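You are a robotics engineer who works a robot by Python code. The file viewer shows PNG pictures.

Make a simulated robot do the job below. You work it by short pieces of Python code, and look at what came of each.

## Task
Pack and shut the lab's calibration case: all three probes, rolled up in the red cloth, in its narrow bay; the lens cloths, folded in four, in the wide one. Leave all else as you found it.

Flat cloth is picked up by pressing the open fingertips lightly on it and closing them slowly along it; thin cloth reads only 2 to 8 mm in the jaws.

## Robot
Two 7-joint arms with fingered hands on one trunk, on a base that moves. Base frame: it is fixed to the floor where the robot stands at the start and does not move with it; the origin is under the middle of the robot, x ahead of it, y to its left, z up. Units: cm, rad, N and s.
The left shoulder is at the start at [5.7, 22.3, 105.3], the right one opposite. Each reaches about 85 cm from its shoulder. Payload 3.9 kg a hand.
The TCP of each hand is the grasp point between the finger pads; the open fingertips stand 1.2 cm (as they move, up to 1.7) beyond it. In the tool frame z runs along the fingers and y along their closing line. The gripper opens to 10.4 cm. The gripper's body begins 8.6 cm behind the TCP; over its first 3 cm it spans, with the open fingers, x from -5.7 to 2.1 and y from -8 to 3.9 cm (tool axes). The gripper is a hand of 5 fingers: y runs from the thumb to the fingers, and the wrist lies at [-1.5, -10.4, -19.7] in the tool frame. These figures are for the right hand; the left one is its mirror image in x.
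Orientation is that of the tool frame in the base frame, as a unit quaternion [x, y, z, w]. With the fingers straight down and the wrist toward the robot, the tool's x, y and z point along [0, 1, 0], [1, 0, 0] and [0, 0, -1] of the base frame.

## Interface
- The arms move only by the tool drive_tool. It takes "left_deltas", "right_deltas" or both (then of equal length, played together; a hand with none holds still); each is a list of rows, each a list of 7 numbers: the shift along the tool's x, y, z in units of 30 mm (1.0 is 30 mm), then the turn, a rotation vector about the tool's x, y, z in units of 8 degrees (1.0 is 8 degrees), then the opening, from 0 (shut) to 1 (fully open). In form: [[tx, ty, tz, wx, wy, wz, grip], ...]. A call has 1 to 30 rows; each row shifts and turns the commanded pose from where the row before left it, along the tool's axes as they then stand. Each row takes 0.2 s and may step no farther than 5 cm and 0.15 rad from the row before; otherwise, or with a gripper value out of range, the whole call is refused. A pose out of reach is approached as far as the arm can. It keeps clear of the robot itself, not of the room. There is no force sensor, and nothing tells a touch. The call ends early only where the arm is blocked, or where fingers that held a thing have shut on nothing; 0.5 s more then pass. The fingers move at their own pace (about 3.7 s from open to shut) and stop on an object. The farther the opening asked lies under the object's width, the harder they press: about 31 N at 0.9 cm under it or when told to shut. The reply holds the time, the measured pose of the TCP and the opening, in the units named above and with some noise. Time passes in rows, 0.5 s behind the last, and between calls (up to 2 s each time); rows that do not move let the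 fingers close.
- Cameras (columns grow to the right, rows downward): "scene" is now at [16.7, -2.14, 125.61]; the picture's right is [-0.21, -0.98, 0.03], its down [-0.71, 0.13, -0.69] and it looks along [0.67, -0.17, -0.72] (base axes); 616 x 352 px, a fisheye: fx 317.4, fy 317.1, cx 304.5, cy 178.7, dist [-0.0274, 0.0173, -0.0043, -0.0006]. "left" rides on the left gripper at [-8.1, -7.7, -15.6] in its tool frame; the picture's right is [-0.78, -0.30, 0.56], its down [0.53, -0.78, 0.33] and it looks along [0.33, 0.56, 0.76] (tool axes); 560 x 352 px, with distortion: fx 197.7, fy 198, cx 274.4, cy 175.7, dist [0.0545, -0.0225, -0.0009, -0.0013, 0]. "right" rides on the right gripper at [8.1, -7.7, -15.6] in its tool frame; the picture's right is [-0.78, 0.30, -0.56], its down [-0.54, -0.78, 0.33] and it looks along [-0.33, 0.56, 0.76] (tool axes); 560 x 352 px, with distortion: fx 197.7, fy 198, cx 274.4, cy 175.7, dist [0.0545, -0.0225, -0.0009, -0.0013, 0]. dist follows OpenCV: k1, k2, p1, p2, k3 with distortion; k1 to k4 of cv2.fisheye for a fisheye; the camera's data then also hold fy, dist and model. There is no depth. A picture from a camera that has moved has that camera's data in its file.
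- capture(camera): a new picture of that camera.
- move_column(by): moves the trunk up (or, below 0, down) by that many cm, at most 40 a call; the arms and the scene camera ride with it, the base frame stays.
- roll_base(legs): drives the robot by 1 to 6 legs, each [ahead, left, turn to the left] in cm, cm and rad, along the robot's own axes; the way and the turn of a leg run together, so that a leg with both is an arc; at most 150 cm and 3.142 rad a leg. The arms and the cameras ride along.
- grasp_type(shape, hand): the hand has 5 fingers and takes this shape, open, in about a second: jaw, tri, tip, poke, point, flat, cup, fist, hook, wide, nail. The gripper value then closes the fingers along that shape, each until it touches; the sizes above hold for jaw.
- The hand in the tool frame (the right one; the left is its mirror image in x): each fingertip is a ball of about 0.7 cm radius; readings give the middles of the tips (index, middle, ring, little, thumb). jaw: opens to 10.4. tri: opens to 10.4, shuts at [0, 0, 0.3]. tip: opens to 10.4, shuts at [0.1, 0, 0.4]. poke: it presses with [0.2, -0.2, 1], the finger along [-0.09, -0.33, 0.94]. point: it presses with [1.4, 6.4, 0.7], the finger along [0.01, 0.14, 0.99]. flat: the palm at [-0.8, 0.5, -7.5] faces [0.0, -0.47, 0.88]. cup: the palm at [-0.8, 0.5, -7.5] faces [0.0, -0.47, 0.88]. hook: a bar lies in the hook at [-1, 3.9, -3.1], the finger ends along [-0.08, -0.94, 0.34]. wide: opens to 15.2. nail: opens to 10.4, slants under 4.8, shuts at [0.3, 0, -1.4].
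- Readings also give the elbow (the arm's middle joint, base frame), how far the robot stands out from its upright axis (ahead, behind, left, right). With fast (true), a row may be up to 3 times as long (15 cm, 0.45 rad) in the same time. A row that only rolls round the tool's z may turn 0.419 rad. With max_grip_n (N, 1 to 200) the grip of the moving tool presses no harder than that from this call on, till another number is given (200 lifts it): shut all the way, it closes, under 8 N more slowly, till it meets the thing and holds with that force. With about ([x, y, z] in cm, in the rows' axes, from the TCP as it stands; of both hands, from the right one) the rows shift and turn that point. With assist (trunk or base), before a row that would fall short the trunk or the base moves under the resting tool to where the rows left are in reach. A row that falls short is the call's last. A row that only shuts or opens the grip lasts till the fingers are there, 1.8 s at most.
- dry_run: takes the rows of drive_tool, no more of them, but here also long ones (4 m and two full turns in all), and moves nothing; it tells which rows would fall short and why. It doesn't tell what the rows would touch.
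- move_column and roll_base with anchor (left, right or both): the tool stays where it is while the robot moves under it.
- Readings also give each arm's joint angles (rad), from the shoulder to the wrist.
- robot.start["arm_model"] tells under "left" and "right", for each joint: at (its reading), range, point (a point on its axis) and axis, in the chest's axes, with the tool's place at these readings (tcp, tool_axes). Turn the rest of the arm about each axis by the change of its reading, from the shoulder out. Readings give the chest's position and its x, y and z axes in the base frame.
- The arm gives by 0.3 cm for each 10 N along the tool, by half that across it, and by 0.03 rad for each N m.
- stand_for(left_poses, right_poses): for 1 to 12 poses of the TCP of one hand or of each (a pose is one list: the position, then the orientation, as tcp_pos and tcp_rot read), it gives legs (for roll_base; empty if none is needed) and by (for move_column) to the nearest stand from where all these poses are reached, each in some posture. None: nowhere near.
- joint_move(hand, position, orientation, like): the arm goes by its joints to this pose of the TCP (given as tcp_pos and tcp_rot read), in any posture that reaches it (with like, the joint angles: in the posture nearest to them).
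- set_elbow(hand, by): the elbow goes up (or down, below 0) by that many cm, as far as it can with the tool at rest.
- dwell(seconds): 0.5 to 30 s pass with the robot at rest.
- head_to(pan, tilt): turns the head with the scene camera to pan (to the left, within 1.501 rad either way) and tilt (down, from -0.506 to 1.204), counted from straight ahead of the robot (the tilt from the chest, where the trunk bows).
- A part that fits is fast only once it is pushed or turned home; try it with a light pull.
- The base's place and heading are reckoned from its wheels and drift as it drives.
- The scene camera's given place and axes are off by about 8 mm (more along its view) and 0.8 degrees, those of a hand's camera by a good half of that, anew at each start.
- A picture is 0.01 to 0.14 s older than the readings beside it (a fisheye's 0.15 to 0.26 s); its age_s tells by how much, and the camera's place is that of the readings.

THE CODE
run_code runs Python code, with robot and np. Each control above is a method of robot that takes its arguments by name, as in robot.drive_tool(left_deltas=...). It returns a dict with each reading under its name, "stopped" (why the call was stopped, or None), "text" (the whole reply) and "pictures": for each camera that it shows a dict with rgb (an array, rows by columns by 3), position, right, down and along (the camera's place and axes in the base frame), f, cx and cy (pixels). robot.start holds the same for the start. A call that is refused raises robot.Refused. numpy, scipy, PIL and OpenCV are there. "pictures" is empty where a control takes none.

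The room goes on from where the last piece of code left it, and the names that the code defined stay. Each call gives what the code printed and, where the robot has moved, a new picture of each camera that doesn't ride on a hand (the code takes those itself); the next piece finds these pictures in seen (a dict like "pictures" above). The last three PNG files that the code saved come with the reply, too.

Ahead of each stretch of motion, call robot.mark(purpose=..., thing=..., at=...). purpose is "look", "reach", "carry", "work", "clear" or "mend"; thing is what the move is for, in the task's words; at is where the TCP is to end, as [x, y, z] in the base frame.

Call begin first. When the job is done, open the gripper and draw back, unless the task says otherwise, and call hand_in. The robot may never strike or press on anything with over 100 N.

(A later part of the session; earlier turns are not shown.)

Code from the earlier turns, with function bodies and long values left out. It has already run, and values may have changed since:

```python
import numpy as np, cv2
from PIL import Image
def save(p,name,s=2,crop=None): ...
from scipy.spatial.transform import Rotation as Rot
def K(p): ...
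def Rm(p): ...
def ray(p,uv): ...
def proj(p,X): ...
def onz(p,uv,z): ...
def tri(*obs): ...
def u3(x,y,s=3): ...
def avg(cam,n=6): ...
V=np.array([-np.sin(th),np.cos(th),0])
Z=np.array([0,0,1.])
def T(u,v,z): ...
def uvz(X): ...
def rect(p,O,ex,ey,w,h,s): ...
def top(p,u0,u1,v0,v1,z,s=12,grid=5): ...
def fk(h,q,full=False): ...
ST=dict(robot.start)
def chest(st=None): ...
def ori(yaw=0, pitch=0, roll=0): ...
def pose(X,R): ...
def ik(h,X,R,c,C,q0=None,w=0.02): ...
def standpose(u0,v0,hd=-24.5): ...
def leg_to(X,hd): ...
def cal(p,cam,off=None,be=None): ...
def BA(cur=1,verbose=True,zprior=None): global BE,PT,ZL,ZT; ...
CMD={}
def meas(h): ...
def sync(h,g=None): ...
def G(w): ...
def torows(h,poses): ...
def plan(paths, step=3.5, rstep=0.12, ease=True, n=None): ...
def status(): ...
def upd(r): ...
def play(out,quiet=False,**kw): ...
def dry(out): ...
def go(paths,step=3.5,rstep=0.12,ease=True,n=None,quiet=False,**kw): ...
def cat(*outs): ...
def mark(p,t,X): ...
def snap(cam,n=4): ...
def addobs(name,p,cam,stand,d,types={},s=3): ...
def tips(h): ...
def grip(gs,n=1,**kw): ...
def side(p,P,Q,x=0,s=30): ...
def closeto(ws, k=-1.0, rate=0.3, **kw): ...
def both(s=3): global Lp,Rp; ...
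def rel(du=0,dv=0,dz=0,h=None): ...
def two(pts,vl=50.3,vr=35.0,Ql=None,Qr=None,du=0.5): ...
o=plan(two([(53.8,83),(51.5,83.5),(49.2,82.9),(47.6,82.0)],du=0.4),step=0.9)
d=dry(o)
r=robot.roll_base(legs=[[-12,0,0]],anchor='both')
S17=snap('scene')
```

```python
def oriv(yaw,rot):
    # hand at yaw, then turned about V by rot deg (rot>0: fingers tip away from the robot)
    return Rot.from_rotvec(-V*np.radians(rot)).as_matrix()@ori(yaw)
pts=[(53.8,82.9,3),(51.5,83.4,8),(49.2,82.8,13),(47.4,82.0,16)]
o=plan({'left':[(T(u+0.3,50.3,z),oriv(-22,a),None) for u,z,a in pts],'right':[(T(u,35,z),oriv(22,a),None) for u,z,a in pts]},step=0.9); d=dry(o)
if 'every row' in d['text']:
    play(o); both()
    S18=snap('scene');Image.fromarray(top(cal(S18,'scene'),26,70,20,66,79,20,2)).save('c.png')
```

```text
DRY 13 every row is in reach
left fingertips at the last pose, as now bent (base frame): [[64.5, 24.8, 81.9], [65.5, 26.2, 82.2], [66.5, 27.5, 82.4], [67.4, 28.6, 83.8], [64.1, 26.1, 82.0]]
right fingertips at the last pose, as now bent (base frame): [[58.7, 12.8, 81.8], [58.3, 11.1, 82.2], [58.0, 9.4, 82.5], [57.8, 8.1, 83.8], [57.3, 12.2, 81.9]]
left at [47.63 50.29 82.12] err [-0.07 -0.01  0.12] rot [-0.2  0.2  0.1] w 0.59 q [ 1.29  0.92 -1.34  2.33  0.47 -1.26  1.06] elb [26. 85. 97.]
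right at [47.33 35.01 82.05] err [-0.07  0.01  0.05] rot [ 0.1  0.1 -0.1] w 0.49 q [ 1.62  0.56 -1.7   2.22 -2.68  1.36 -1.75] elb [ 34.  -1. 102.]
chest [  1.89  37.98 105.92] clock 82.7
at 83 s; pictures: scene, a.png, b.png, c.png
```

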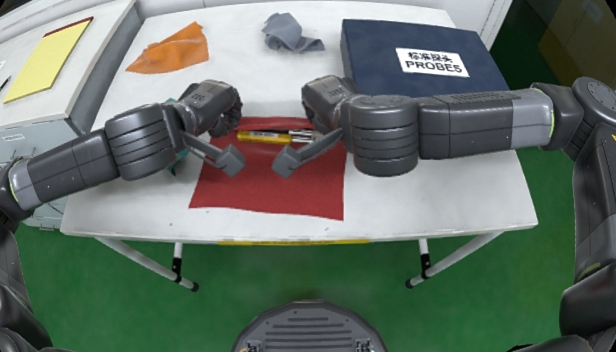

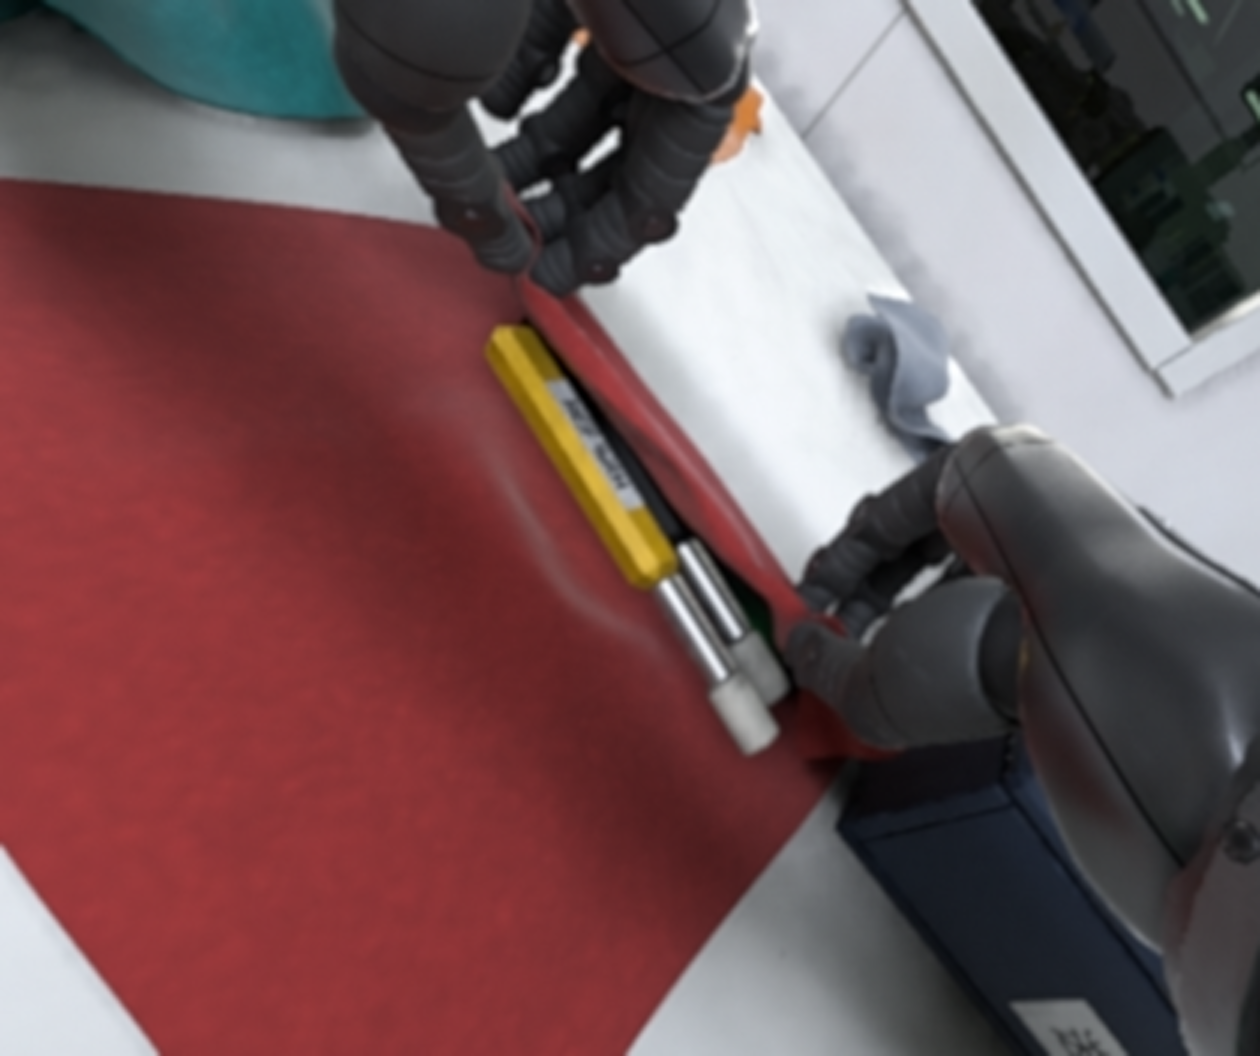

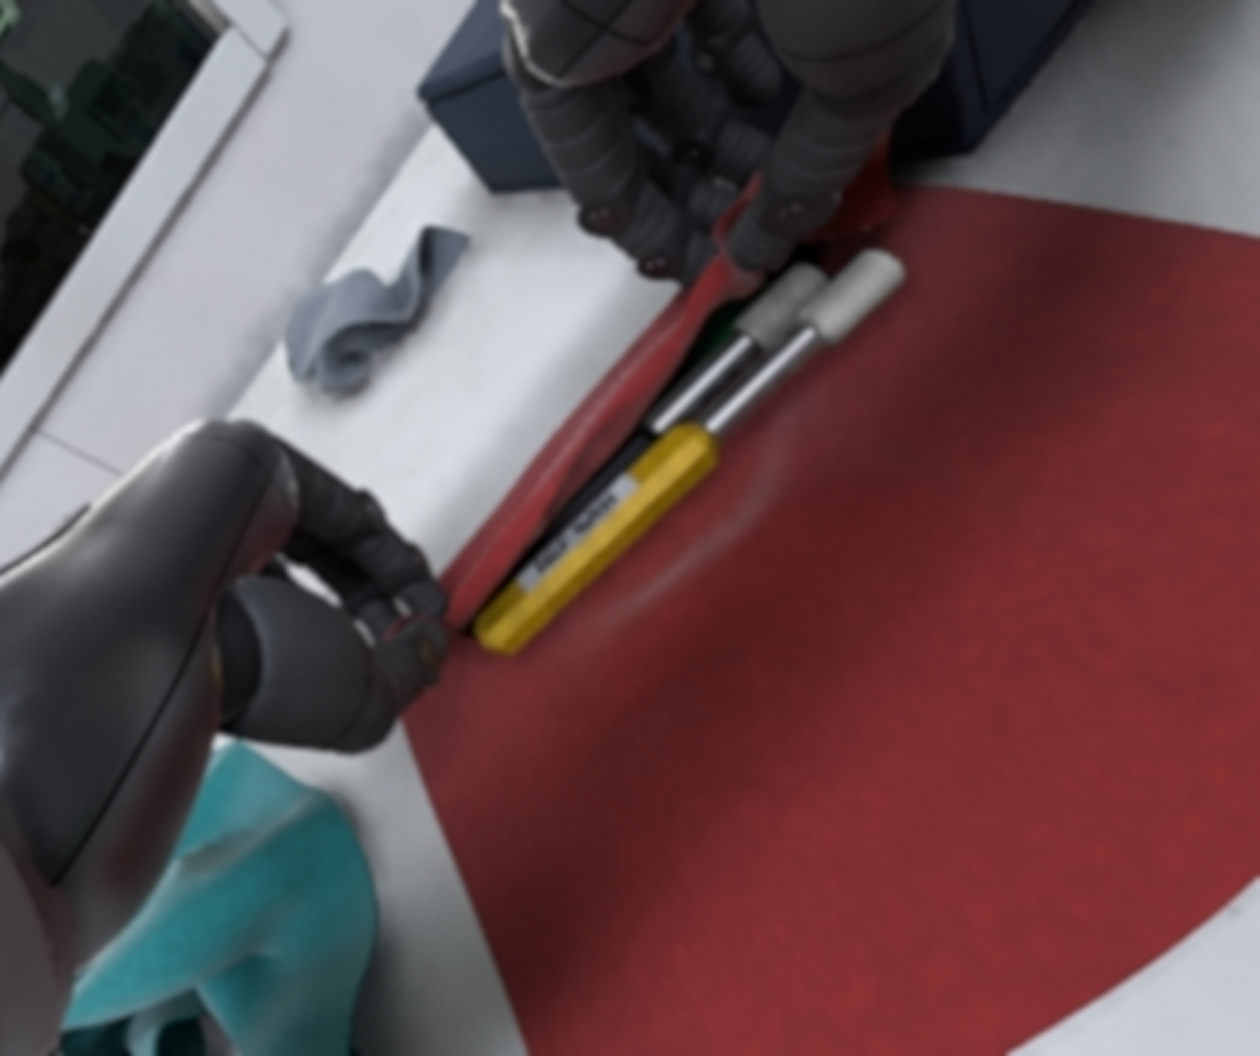

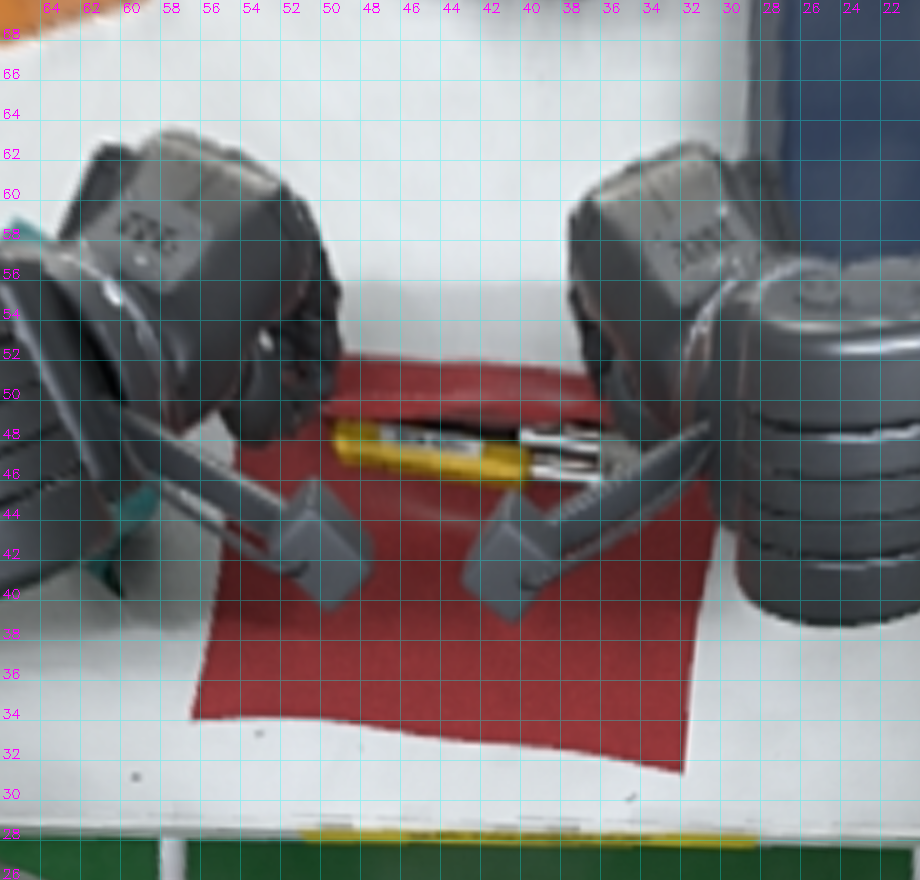

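```python
o=plan({'left':[(T(50,50.3,84),oriv(-22,10),None),(T(52.3,50.0,86.8),oriv(-22,4),None)],'right':[(T(50,35,84),oriv(22,10),None),(T(52.3,34.7,86.8),oriv(22,4),None)]},step=0.7)
play(o); both()
S18=snap('scene');Image.fromarray(top(cal(S18,'scene'),26,70,20,66,79,20,2)).save('c.png')
```

```text
left at [52.3  49.99 86.86] err [-0.   -0.01  0.06] rot [-0.2 -0.1 -0. ] w 0.59 q [ 1.48  0.81 -1.24  2.06  0.94 -1.31  0.84] elb [ 29.  82. 100.]
right at [52.3  34.74 86.89] err [0.   0.04 0.09] rot [ 0.2 -0.3 -0. ] w 0.49 q [ 1.76  0.55 -1.57  1.95 -2.2   1.23 -2.03] elb [ 34.  -0. 106.]
chest [  1.96  37.97 105.92] clock 85.7
at 86 s; pictures: scene, a.png, b.png, c.png
```

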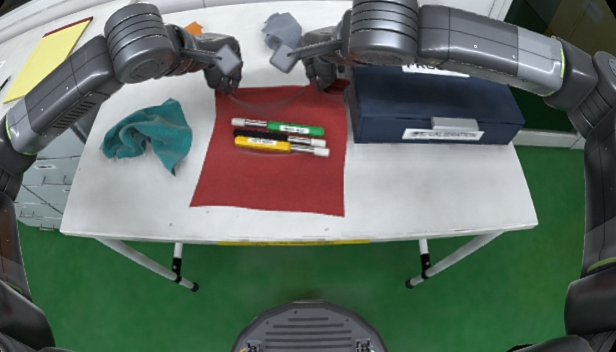

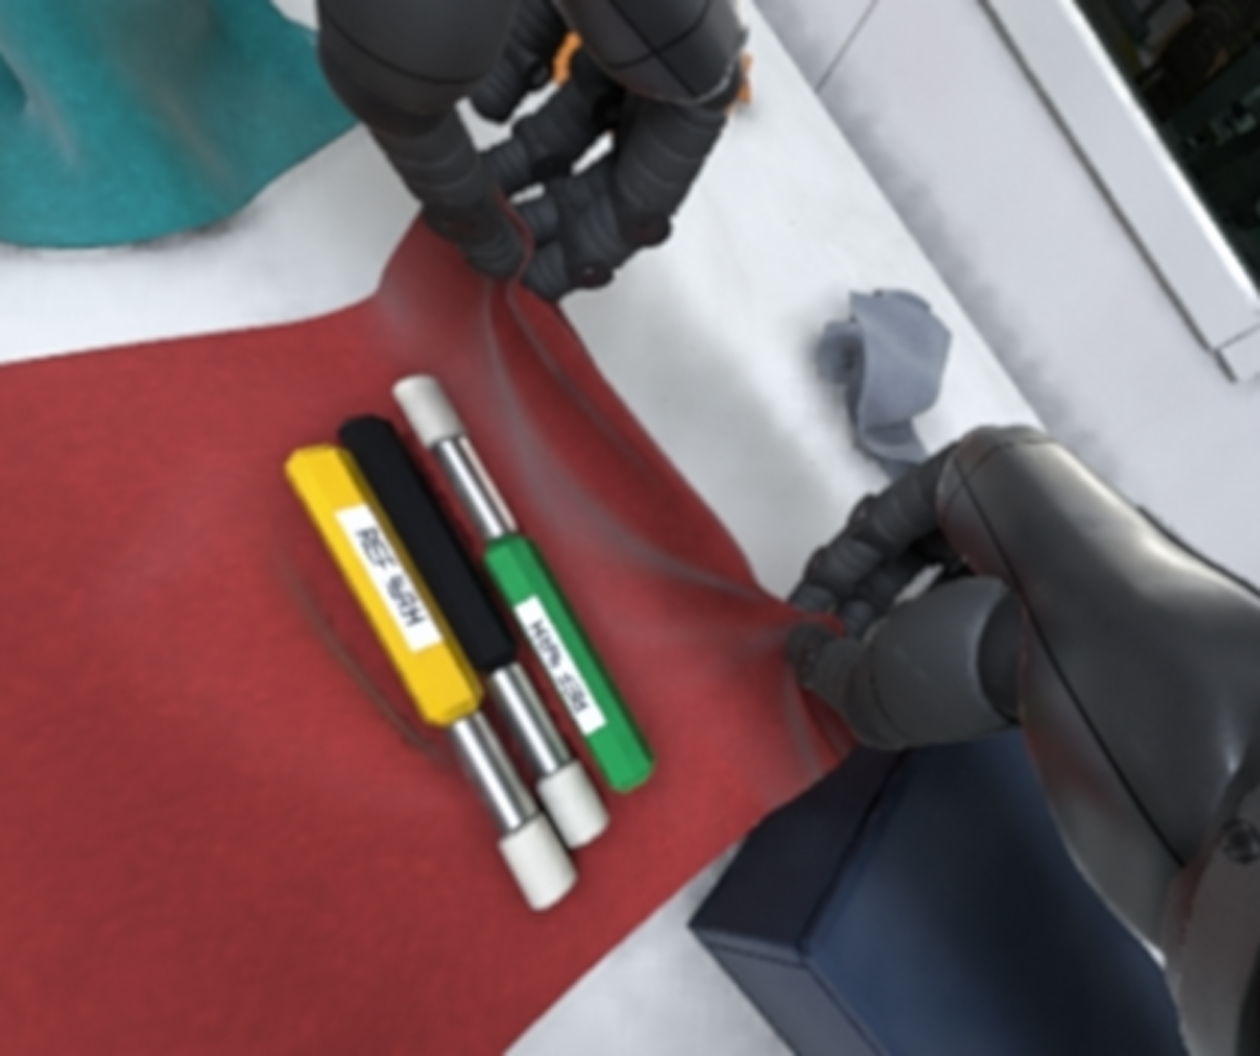

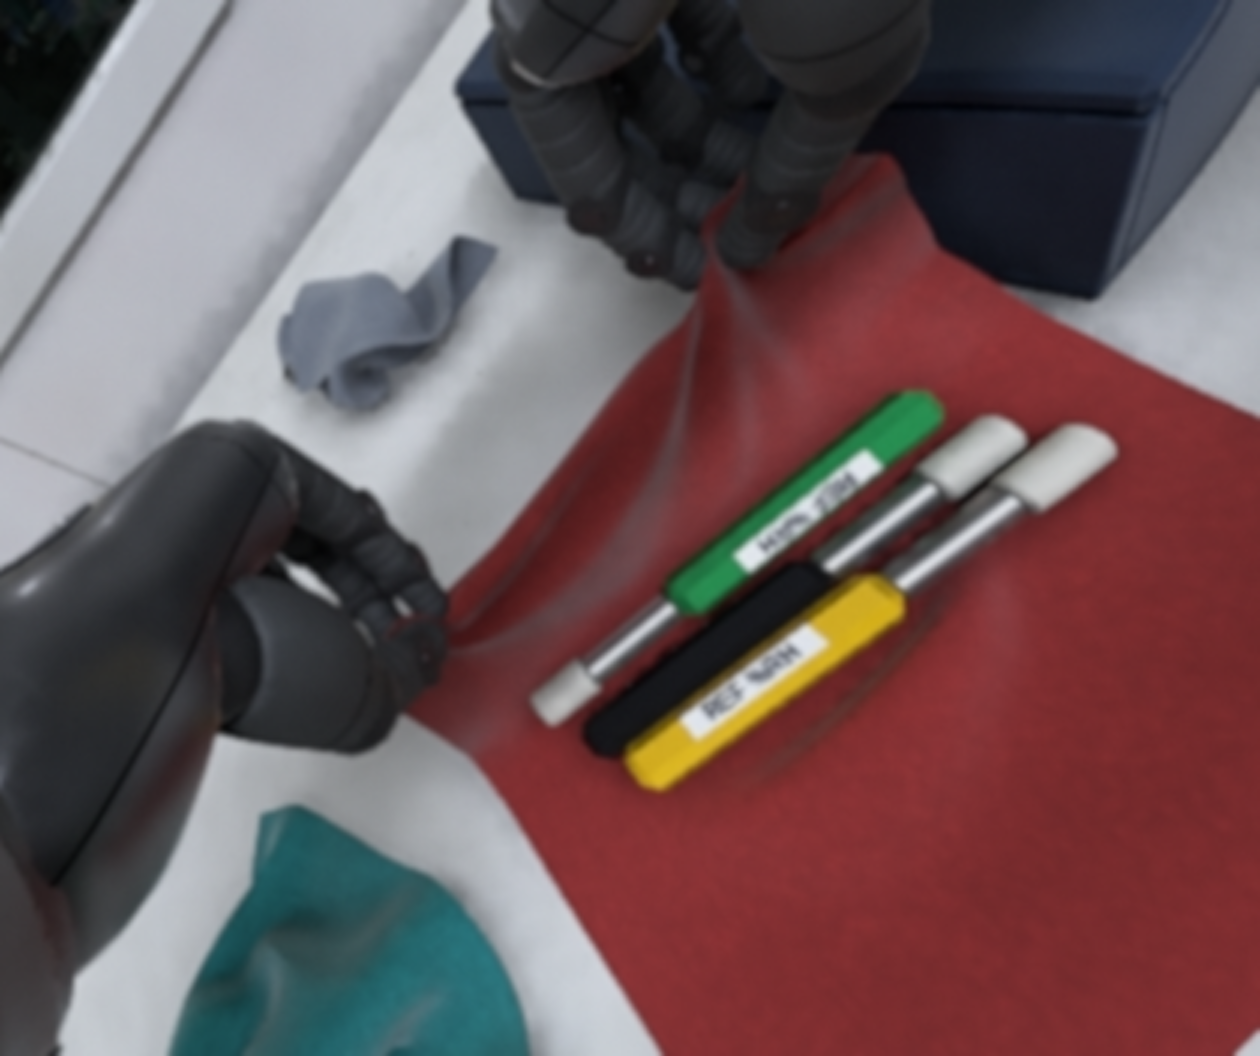

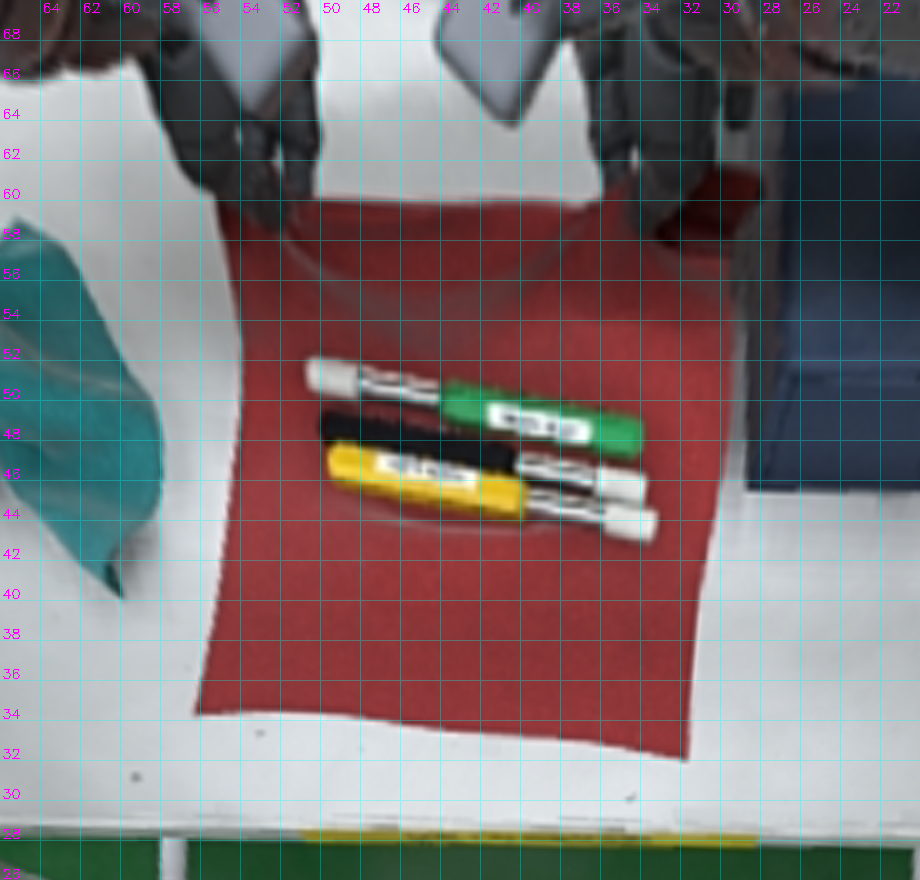

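```python
o=plan({'left':[(T(49.5,50.2,86),oriv(-22,8),None),(T(46.8,50.5,83.6),oriv(-24,14),None),(T(45.0,50.8,81.0),oriv(-25,20),None)],
        'right':[(T(48.5,35,86.2),oriv(22,8),None),(T(44.8,35.3,83.8),oriv(20,14),None),(T(42.6,35.5,81.0),oriv(18,20),None)]},step=0.8); d=dry(o)
if 'every row' in d['text']:
    play(o); both()
    S18=snap('scene');Image.fromarray(top(cal(S18,'scene'),26,70,20,66,79,20,2)).save('c.png')
```

```text
DRY 18 every row is in reach
left fingertips at the last pose, as now bent (base frame): [[62.2, 26.4, 80.9], [63.2, 27.7, 81.3], [64.2, 29.0, 81.5], [65.1, 30.1, 83.1], [61.8, 27.7, 81.0]]
right fingertips at the last pose, as now bent (base frame): [[54.6, 15.2, 80.9], [54.1, 13.6, 81.2], [53.6, 11.9, 81.5], [53.2, 10.6, 82.9], [53.3, 14.7, 80.9]]
left at [44.93 50.78 81.07] err [-0.07 -0.02  0.07] rot [-0.3  0.1  0.1] w 0.59 q [ 1.21  0.98 -1.37  2.44  0.3  -1.23  1.08] elb [24. 86. 96.]
right at [42.53 35.55 81.05] err [-0.07  0.05  0.05] rot [0.  0.1 0. ] w 0.49 q [ 1.57  0.48 -1.78  2.37 -2.85  1.61 -1.56] elb [ 35.   2. 100.]
chest [  1.91  38.01 105.82] clock 89.6
at 90 s; pictures: scene, a.png, b.png, c.png
```

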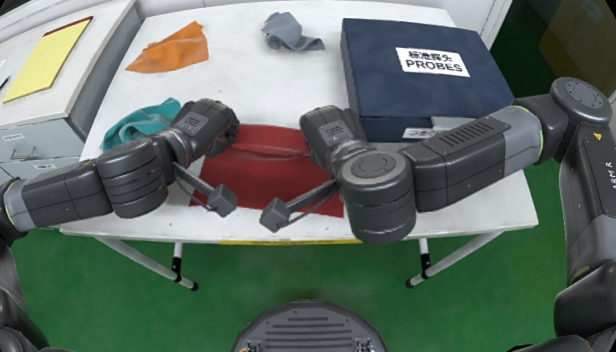

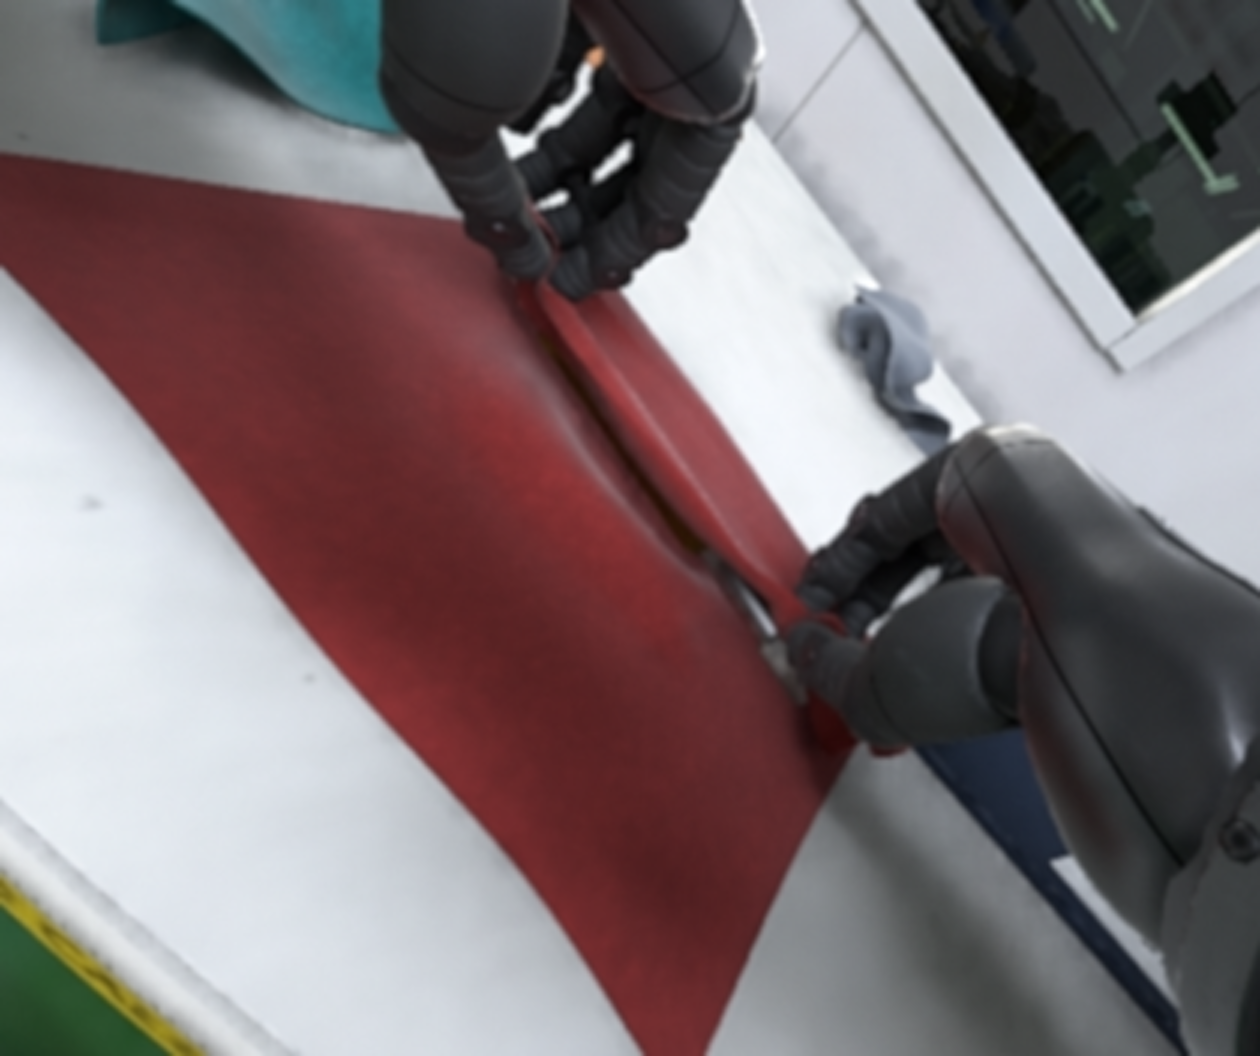

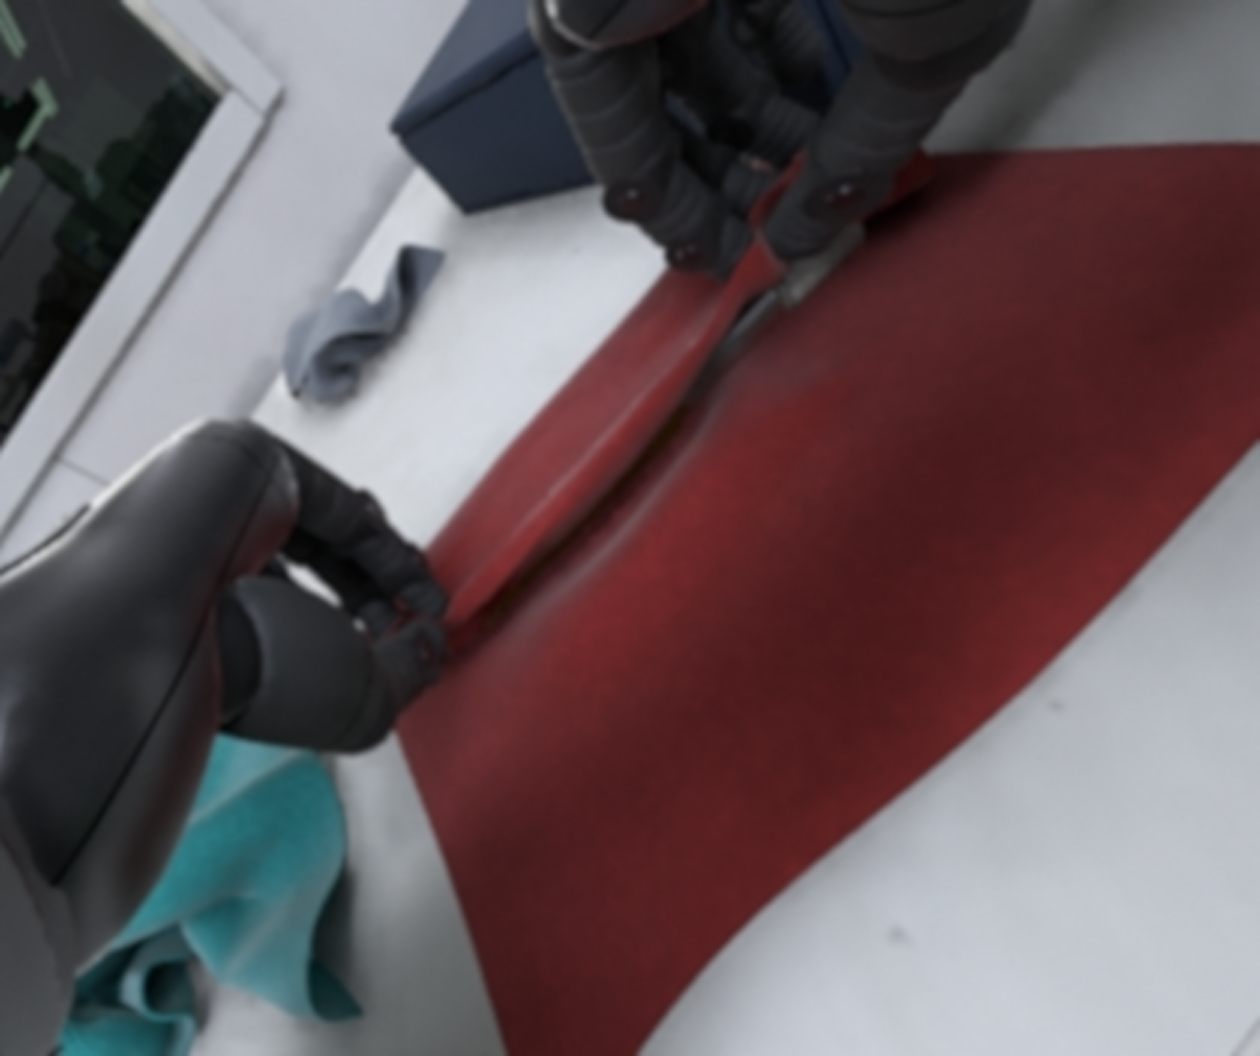

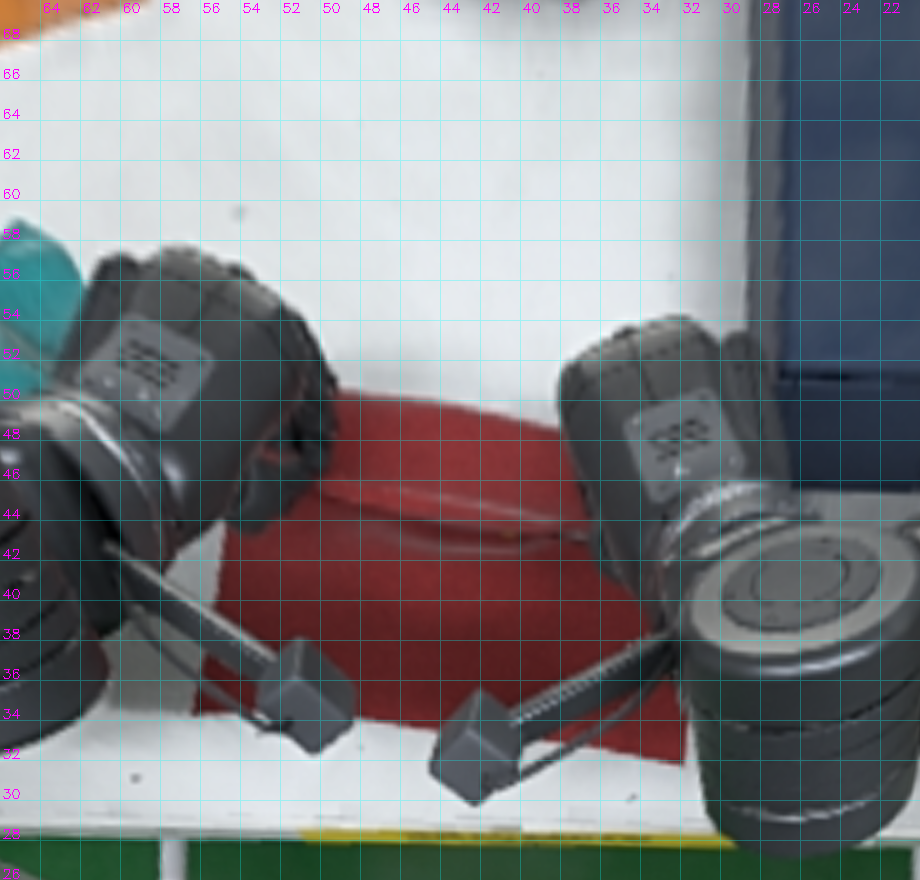

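```python
mark('clear','flap of the red cloth',T(43,43,87))
go({h:[(rel(-0.2,0,0.1,h),None,G(2.6))] for h in('left','right')},n=5,ease=False,quiet=True)
go({'left':[(rel(-0.3,0,2.5,'left'),oriv(-25,16),G(3.5)),(T(43.5,52,87),oriv(-25,5),G(5))],'right':[(rel(-0.3,0,2.5,'right'),oriv(19,16),G(3.5)),(T(41.5,35,87),oriv(20,5),G(5))]},step=1.2)
both()
S18=snap('scene');Image.fromarray(np.hstack([top(cal(Lp,'left'),26,58,26,60,79.5,22,2),top(cal(Rp,'right'),26,58,26,60,79.5,22,2)])).save('c.png')
```

```text
left at [43.42 52.01 87.08] err [-0.08  0.01  0.08] rot [0.1 0.1 0. ] w 4.89 q [ 1.47  1.   -1.24  2.39  0.95 -1.34  0.94] elb [ 25.  87. 101.]
right at [41.4  35.08 87.01] err [-0.1   0.08  0.01] rot [ 0.  0. -0.] w 4.77 q [ 1.73  0.55 -1.53  2.33 -2.28  1.52 -1.72] elb [ 34.   0. 105.]
chest [  1.92  38.   105.85] clock 93.5
at 93 s; pictures: scene, a.png, b.png, c.png
```

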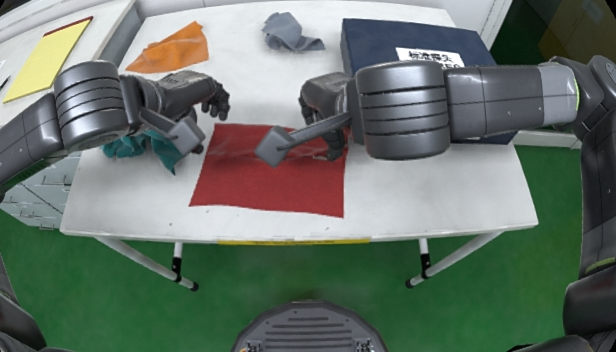

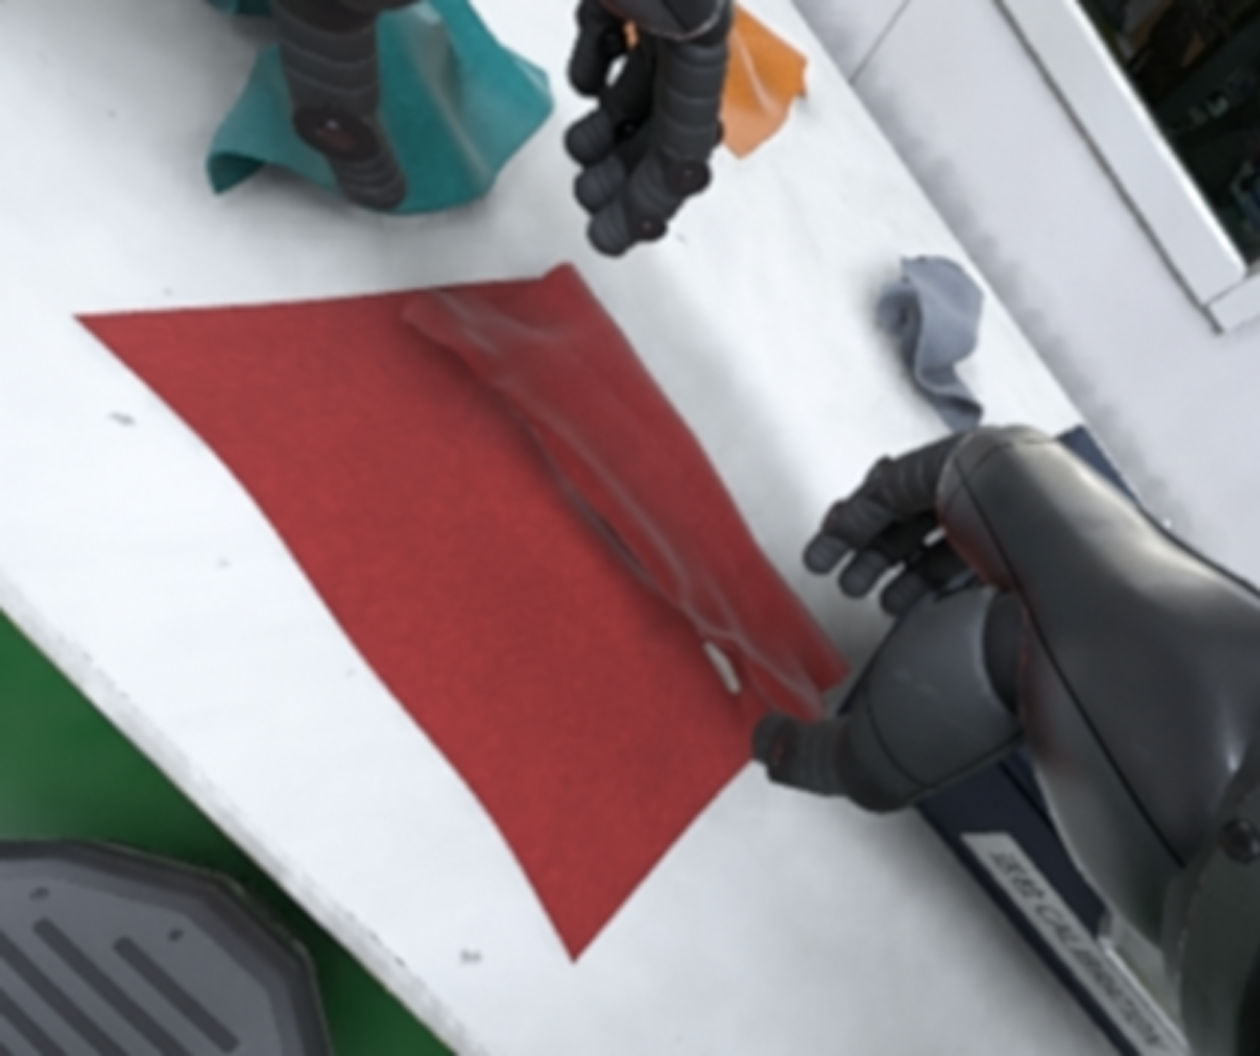

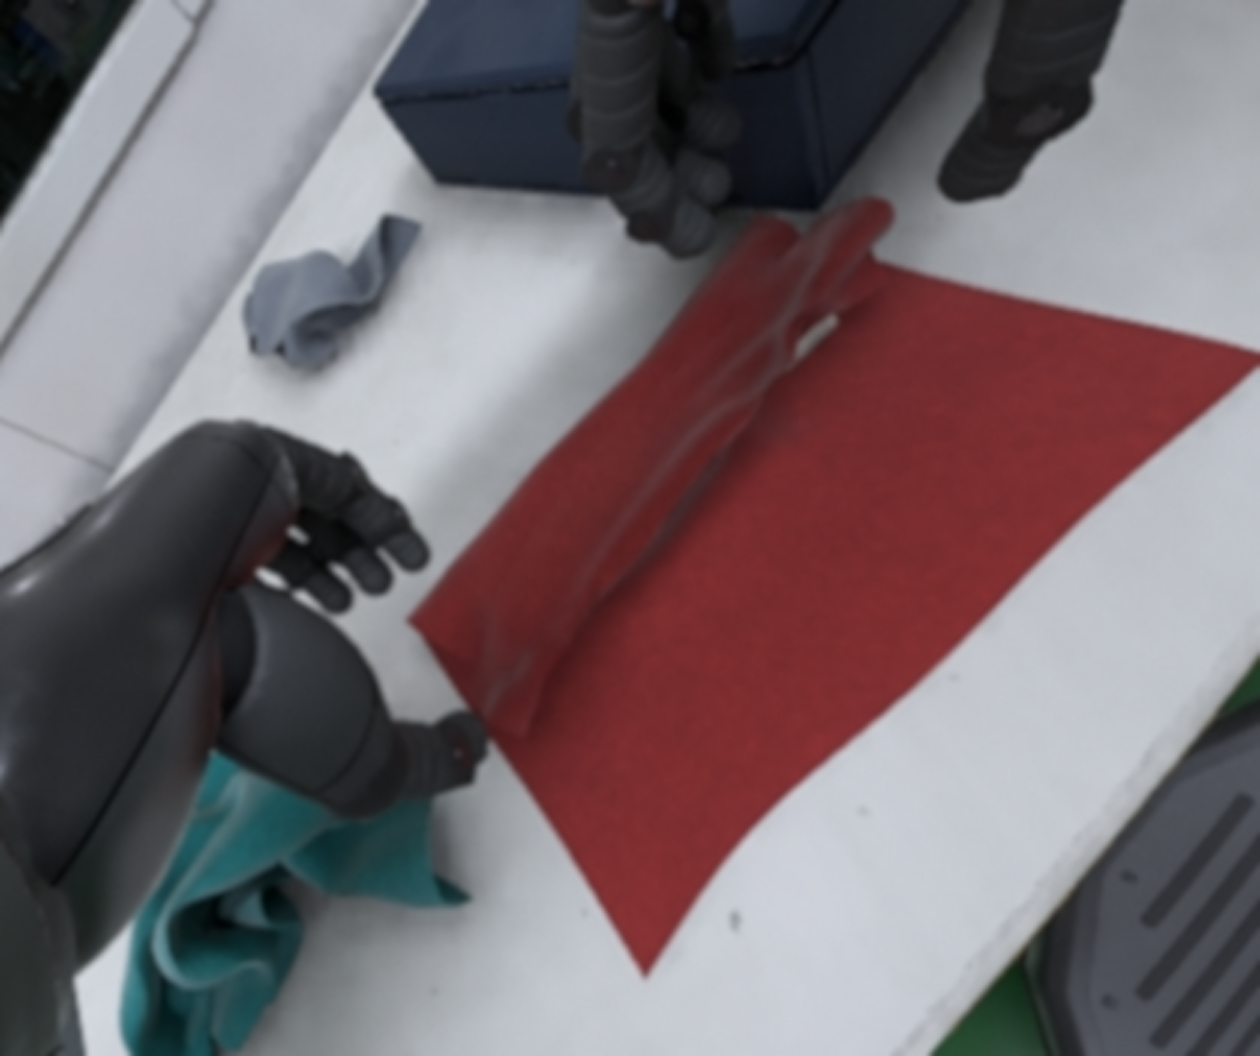

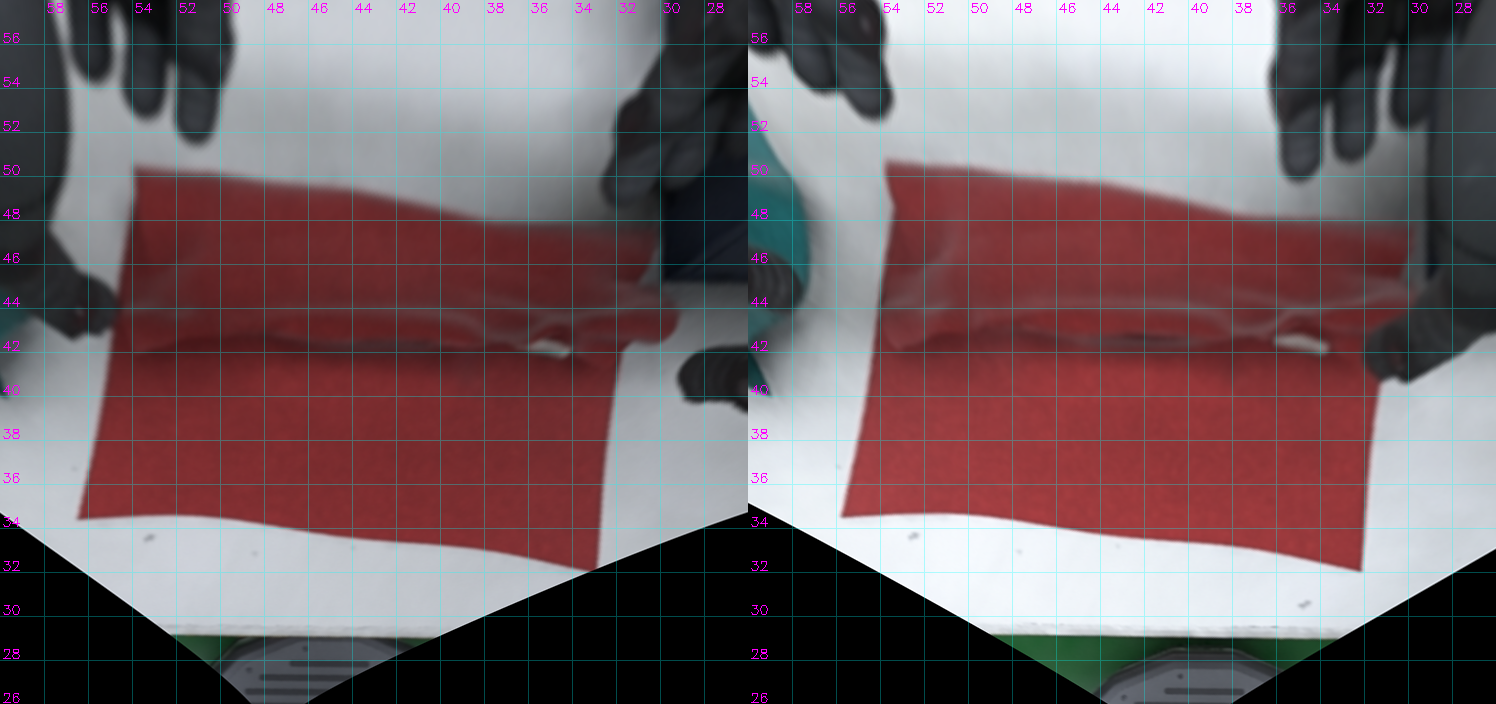

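```python
Rq=avg('right',12);Lq=avg('left',12);Sq=avg('scene',12)
def enh(im,lo=None,hi=None):
    g=im.astype(float); 
    lab=cv2.cvtColor(im,cv2.COLOR_RGB2LAB); cl=cv2.createCLAHE(4.0,(4,4)); lab[...,0]=cl.apply(lab[...,0]); return cv2.cvtColor(lab,cv2.COLOR_LAB2RGB)
def redgray(im):
    g=im.astype(float); x=g[...,0]*0.5+g[...,1]*1.0; m=(g[...,0]>g[...,1]*1.3); lo,hi=np.percentile(x[m],[1,99.5]); y=np.clip((x-lo)/(hi-lo),0,1)*255
    return np.dstack([y]*3).astype(np.uint8)
a=top(cal(Rq,'right'),38,53,27,58,80,45,0); b=top(cal(Lq,'left'),38,53,27,58,80,45,0); c=top(cal(Sq,'scene'),38,53,27,58,80,45,0)
Image.fromarray(np.vstack([redgray(a),redgray(b)])).save('a.png'); Image.fromarray(redgray(c)).save('b.png')
```

```text
at 93 s; pictures: a.png, b.png
```

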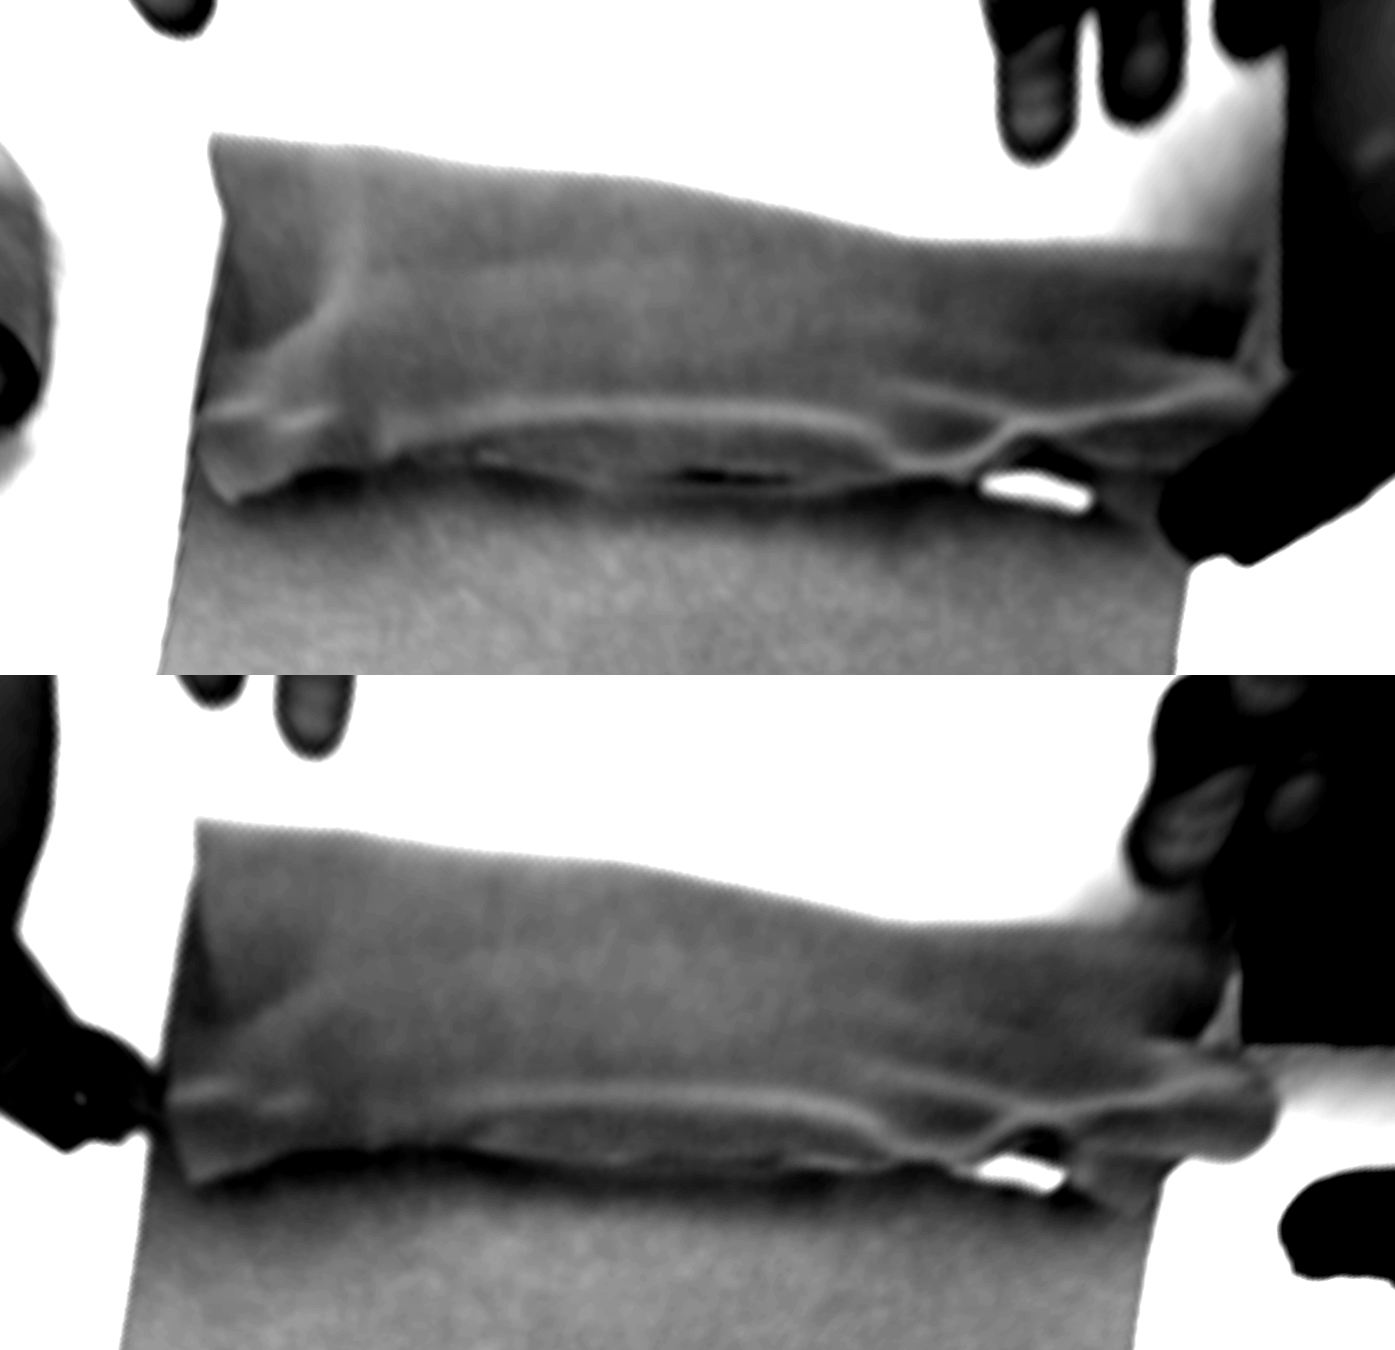

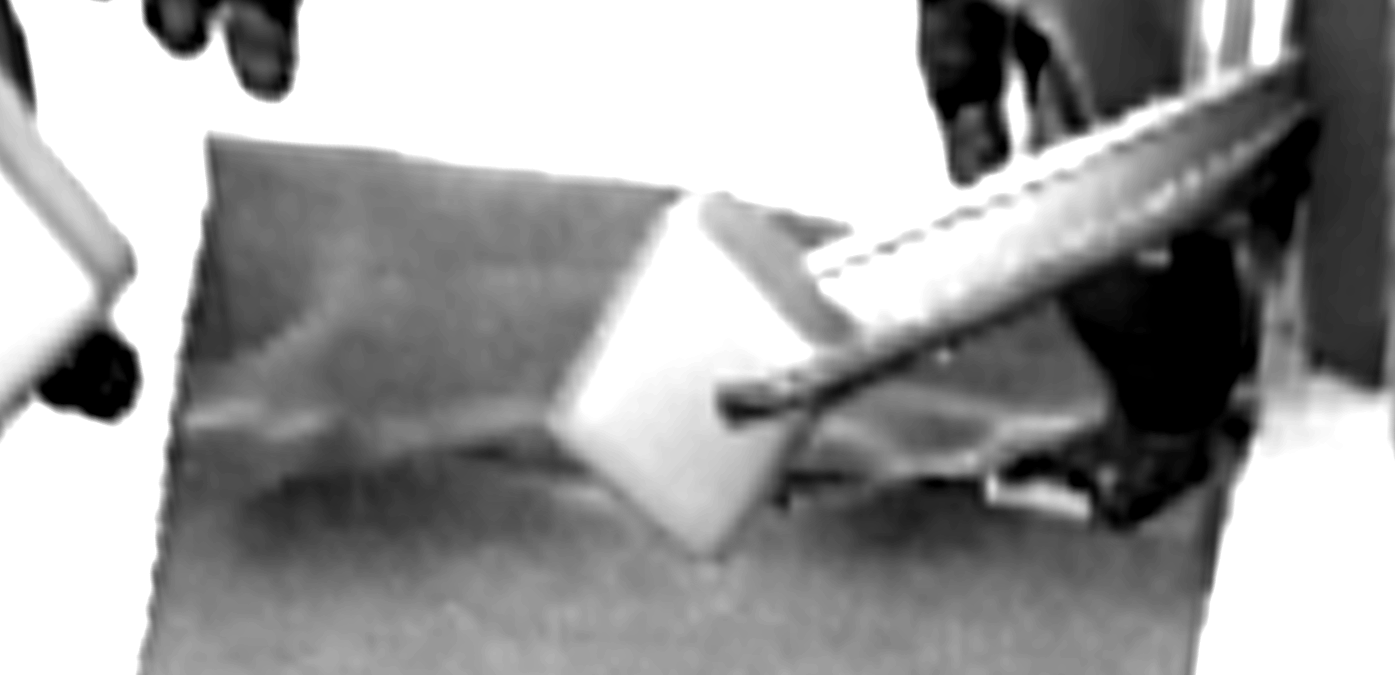

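```python
def tipT(h,w):
    s=1 if h=='right' else -1
    return np.array([0.6*s,0.7+w/2,0.37]),np.array([0,-0.8-w/2,0.3])
def by_index(h,X,Q,w): return X-Q@tipT(h,w)[0]
def by_thumb(h,X,Q,w): return X-Q@tipT(h,w)[1]
def orv(yaw,rot,roll=0): return Rot.from_rotvec(-V*np.radians(rot)).as_matrix()@ori(yaw,0,roll)
QL,QR=orv(-30,8,-7),orv(20,8,7); wl,wr=4.6,4.6
PL=by_index('left',T(48.3,46.2,81.0),QL,wl); PR=by_index('right',T(47.2,38,81.0),QR,wr)
print(uvz(PL),uvz(PL+QL@tipT('left',wl)[1]),uvz(PR),uvz(PR+QR@tipT('right',wr)[1]))
o=plan({'left':[(PL+Z*2,QL,G(wl)),(PL+Z*0.1,None,None)],'right':[(PR+Z*2,QR,G(wr)),(PR+Z*0.1,None,None)]},step=1.0); d=dry(o)
if 'every row' in d['text']:
    mark('mend','folded-back edge of the red cloth',(PL+PR)/2)
    play(o); print(uvz(tips('left')),uvz(tips('right'))); both()
```

```text
[46.   48.25 80.97] [43.37 49.77 80.3 ] [44.58 36.37 80.93] [41.73 35.35 80.23]
DRY 10 every row is in reach
left fingertips at the last pose, as now bent (base frame): [[63.1, 21.9, 81.2], [64.5, 22.8, 81.1], [65.9, 23.8, 81.3], [67.2, 24.7, 82.5], [59.9, 27.5, 80.4]]
right fingertips at the last pose, as now bent (base frame): [[58.8, 15.1, 81.1], [58.7, 13.4, 81.0], [58.6, 11.7, 81.3], [58.5, 10.1, 82.4], [52.4, 14.9, 80.3]]
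left at [45.89 48.22 81.11] err [-0.11 -0.03  0.04] rot [ 0.   0.2 -0.2] w 4.64 q [ 1.32  0.93 -1.31  2.25  0.81 -1.08  0.88] elb [26. 85. 97.]
right at [44.48 36.45 81.06] err [-0.1   0.08  0.03] rot [ 0.2 -0.2 -0.1] w 4.59 q [ 1.57  0.58 -1.63  2.23 -2.53  1.29 -1.71] elb [ 33.  -1. 101.]
chest [  1.91  37.98 105.88] clock 95.9
[[48.21 46.19 81.1 ]
 [49.1  47.57 81.06]
 [49.95 48.94 81.26]
 [50.75 50.37 82.48]
 [43.28 49.72 80.43]] [[47.09 38.16 81.17]
 [47.7  36.48 80.97]
 [48.34 34.87 81.37]
 [48.94 33.41 82.37]
 [41.6  35.49 80.31]]
at 96 s; pictures: scene, a.png, b.png
```

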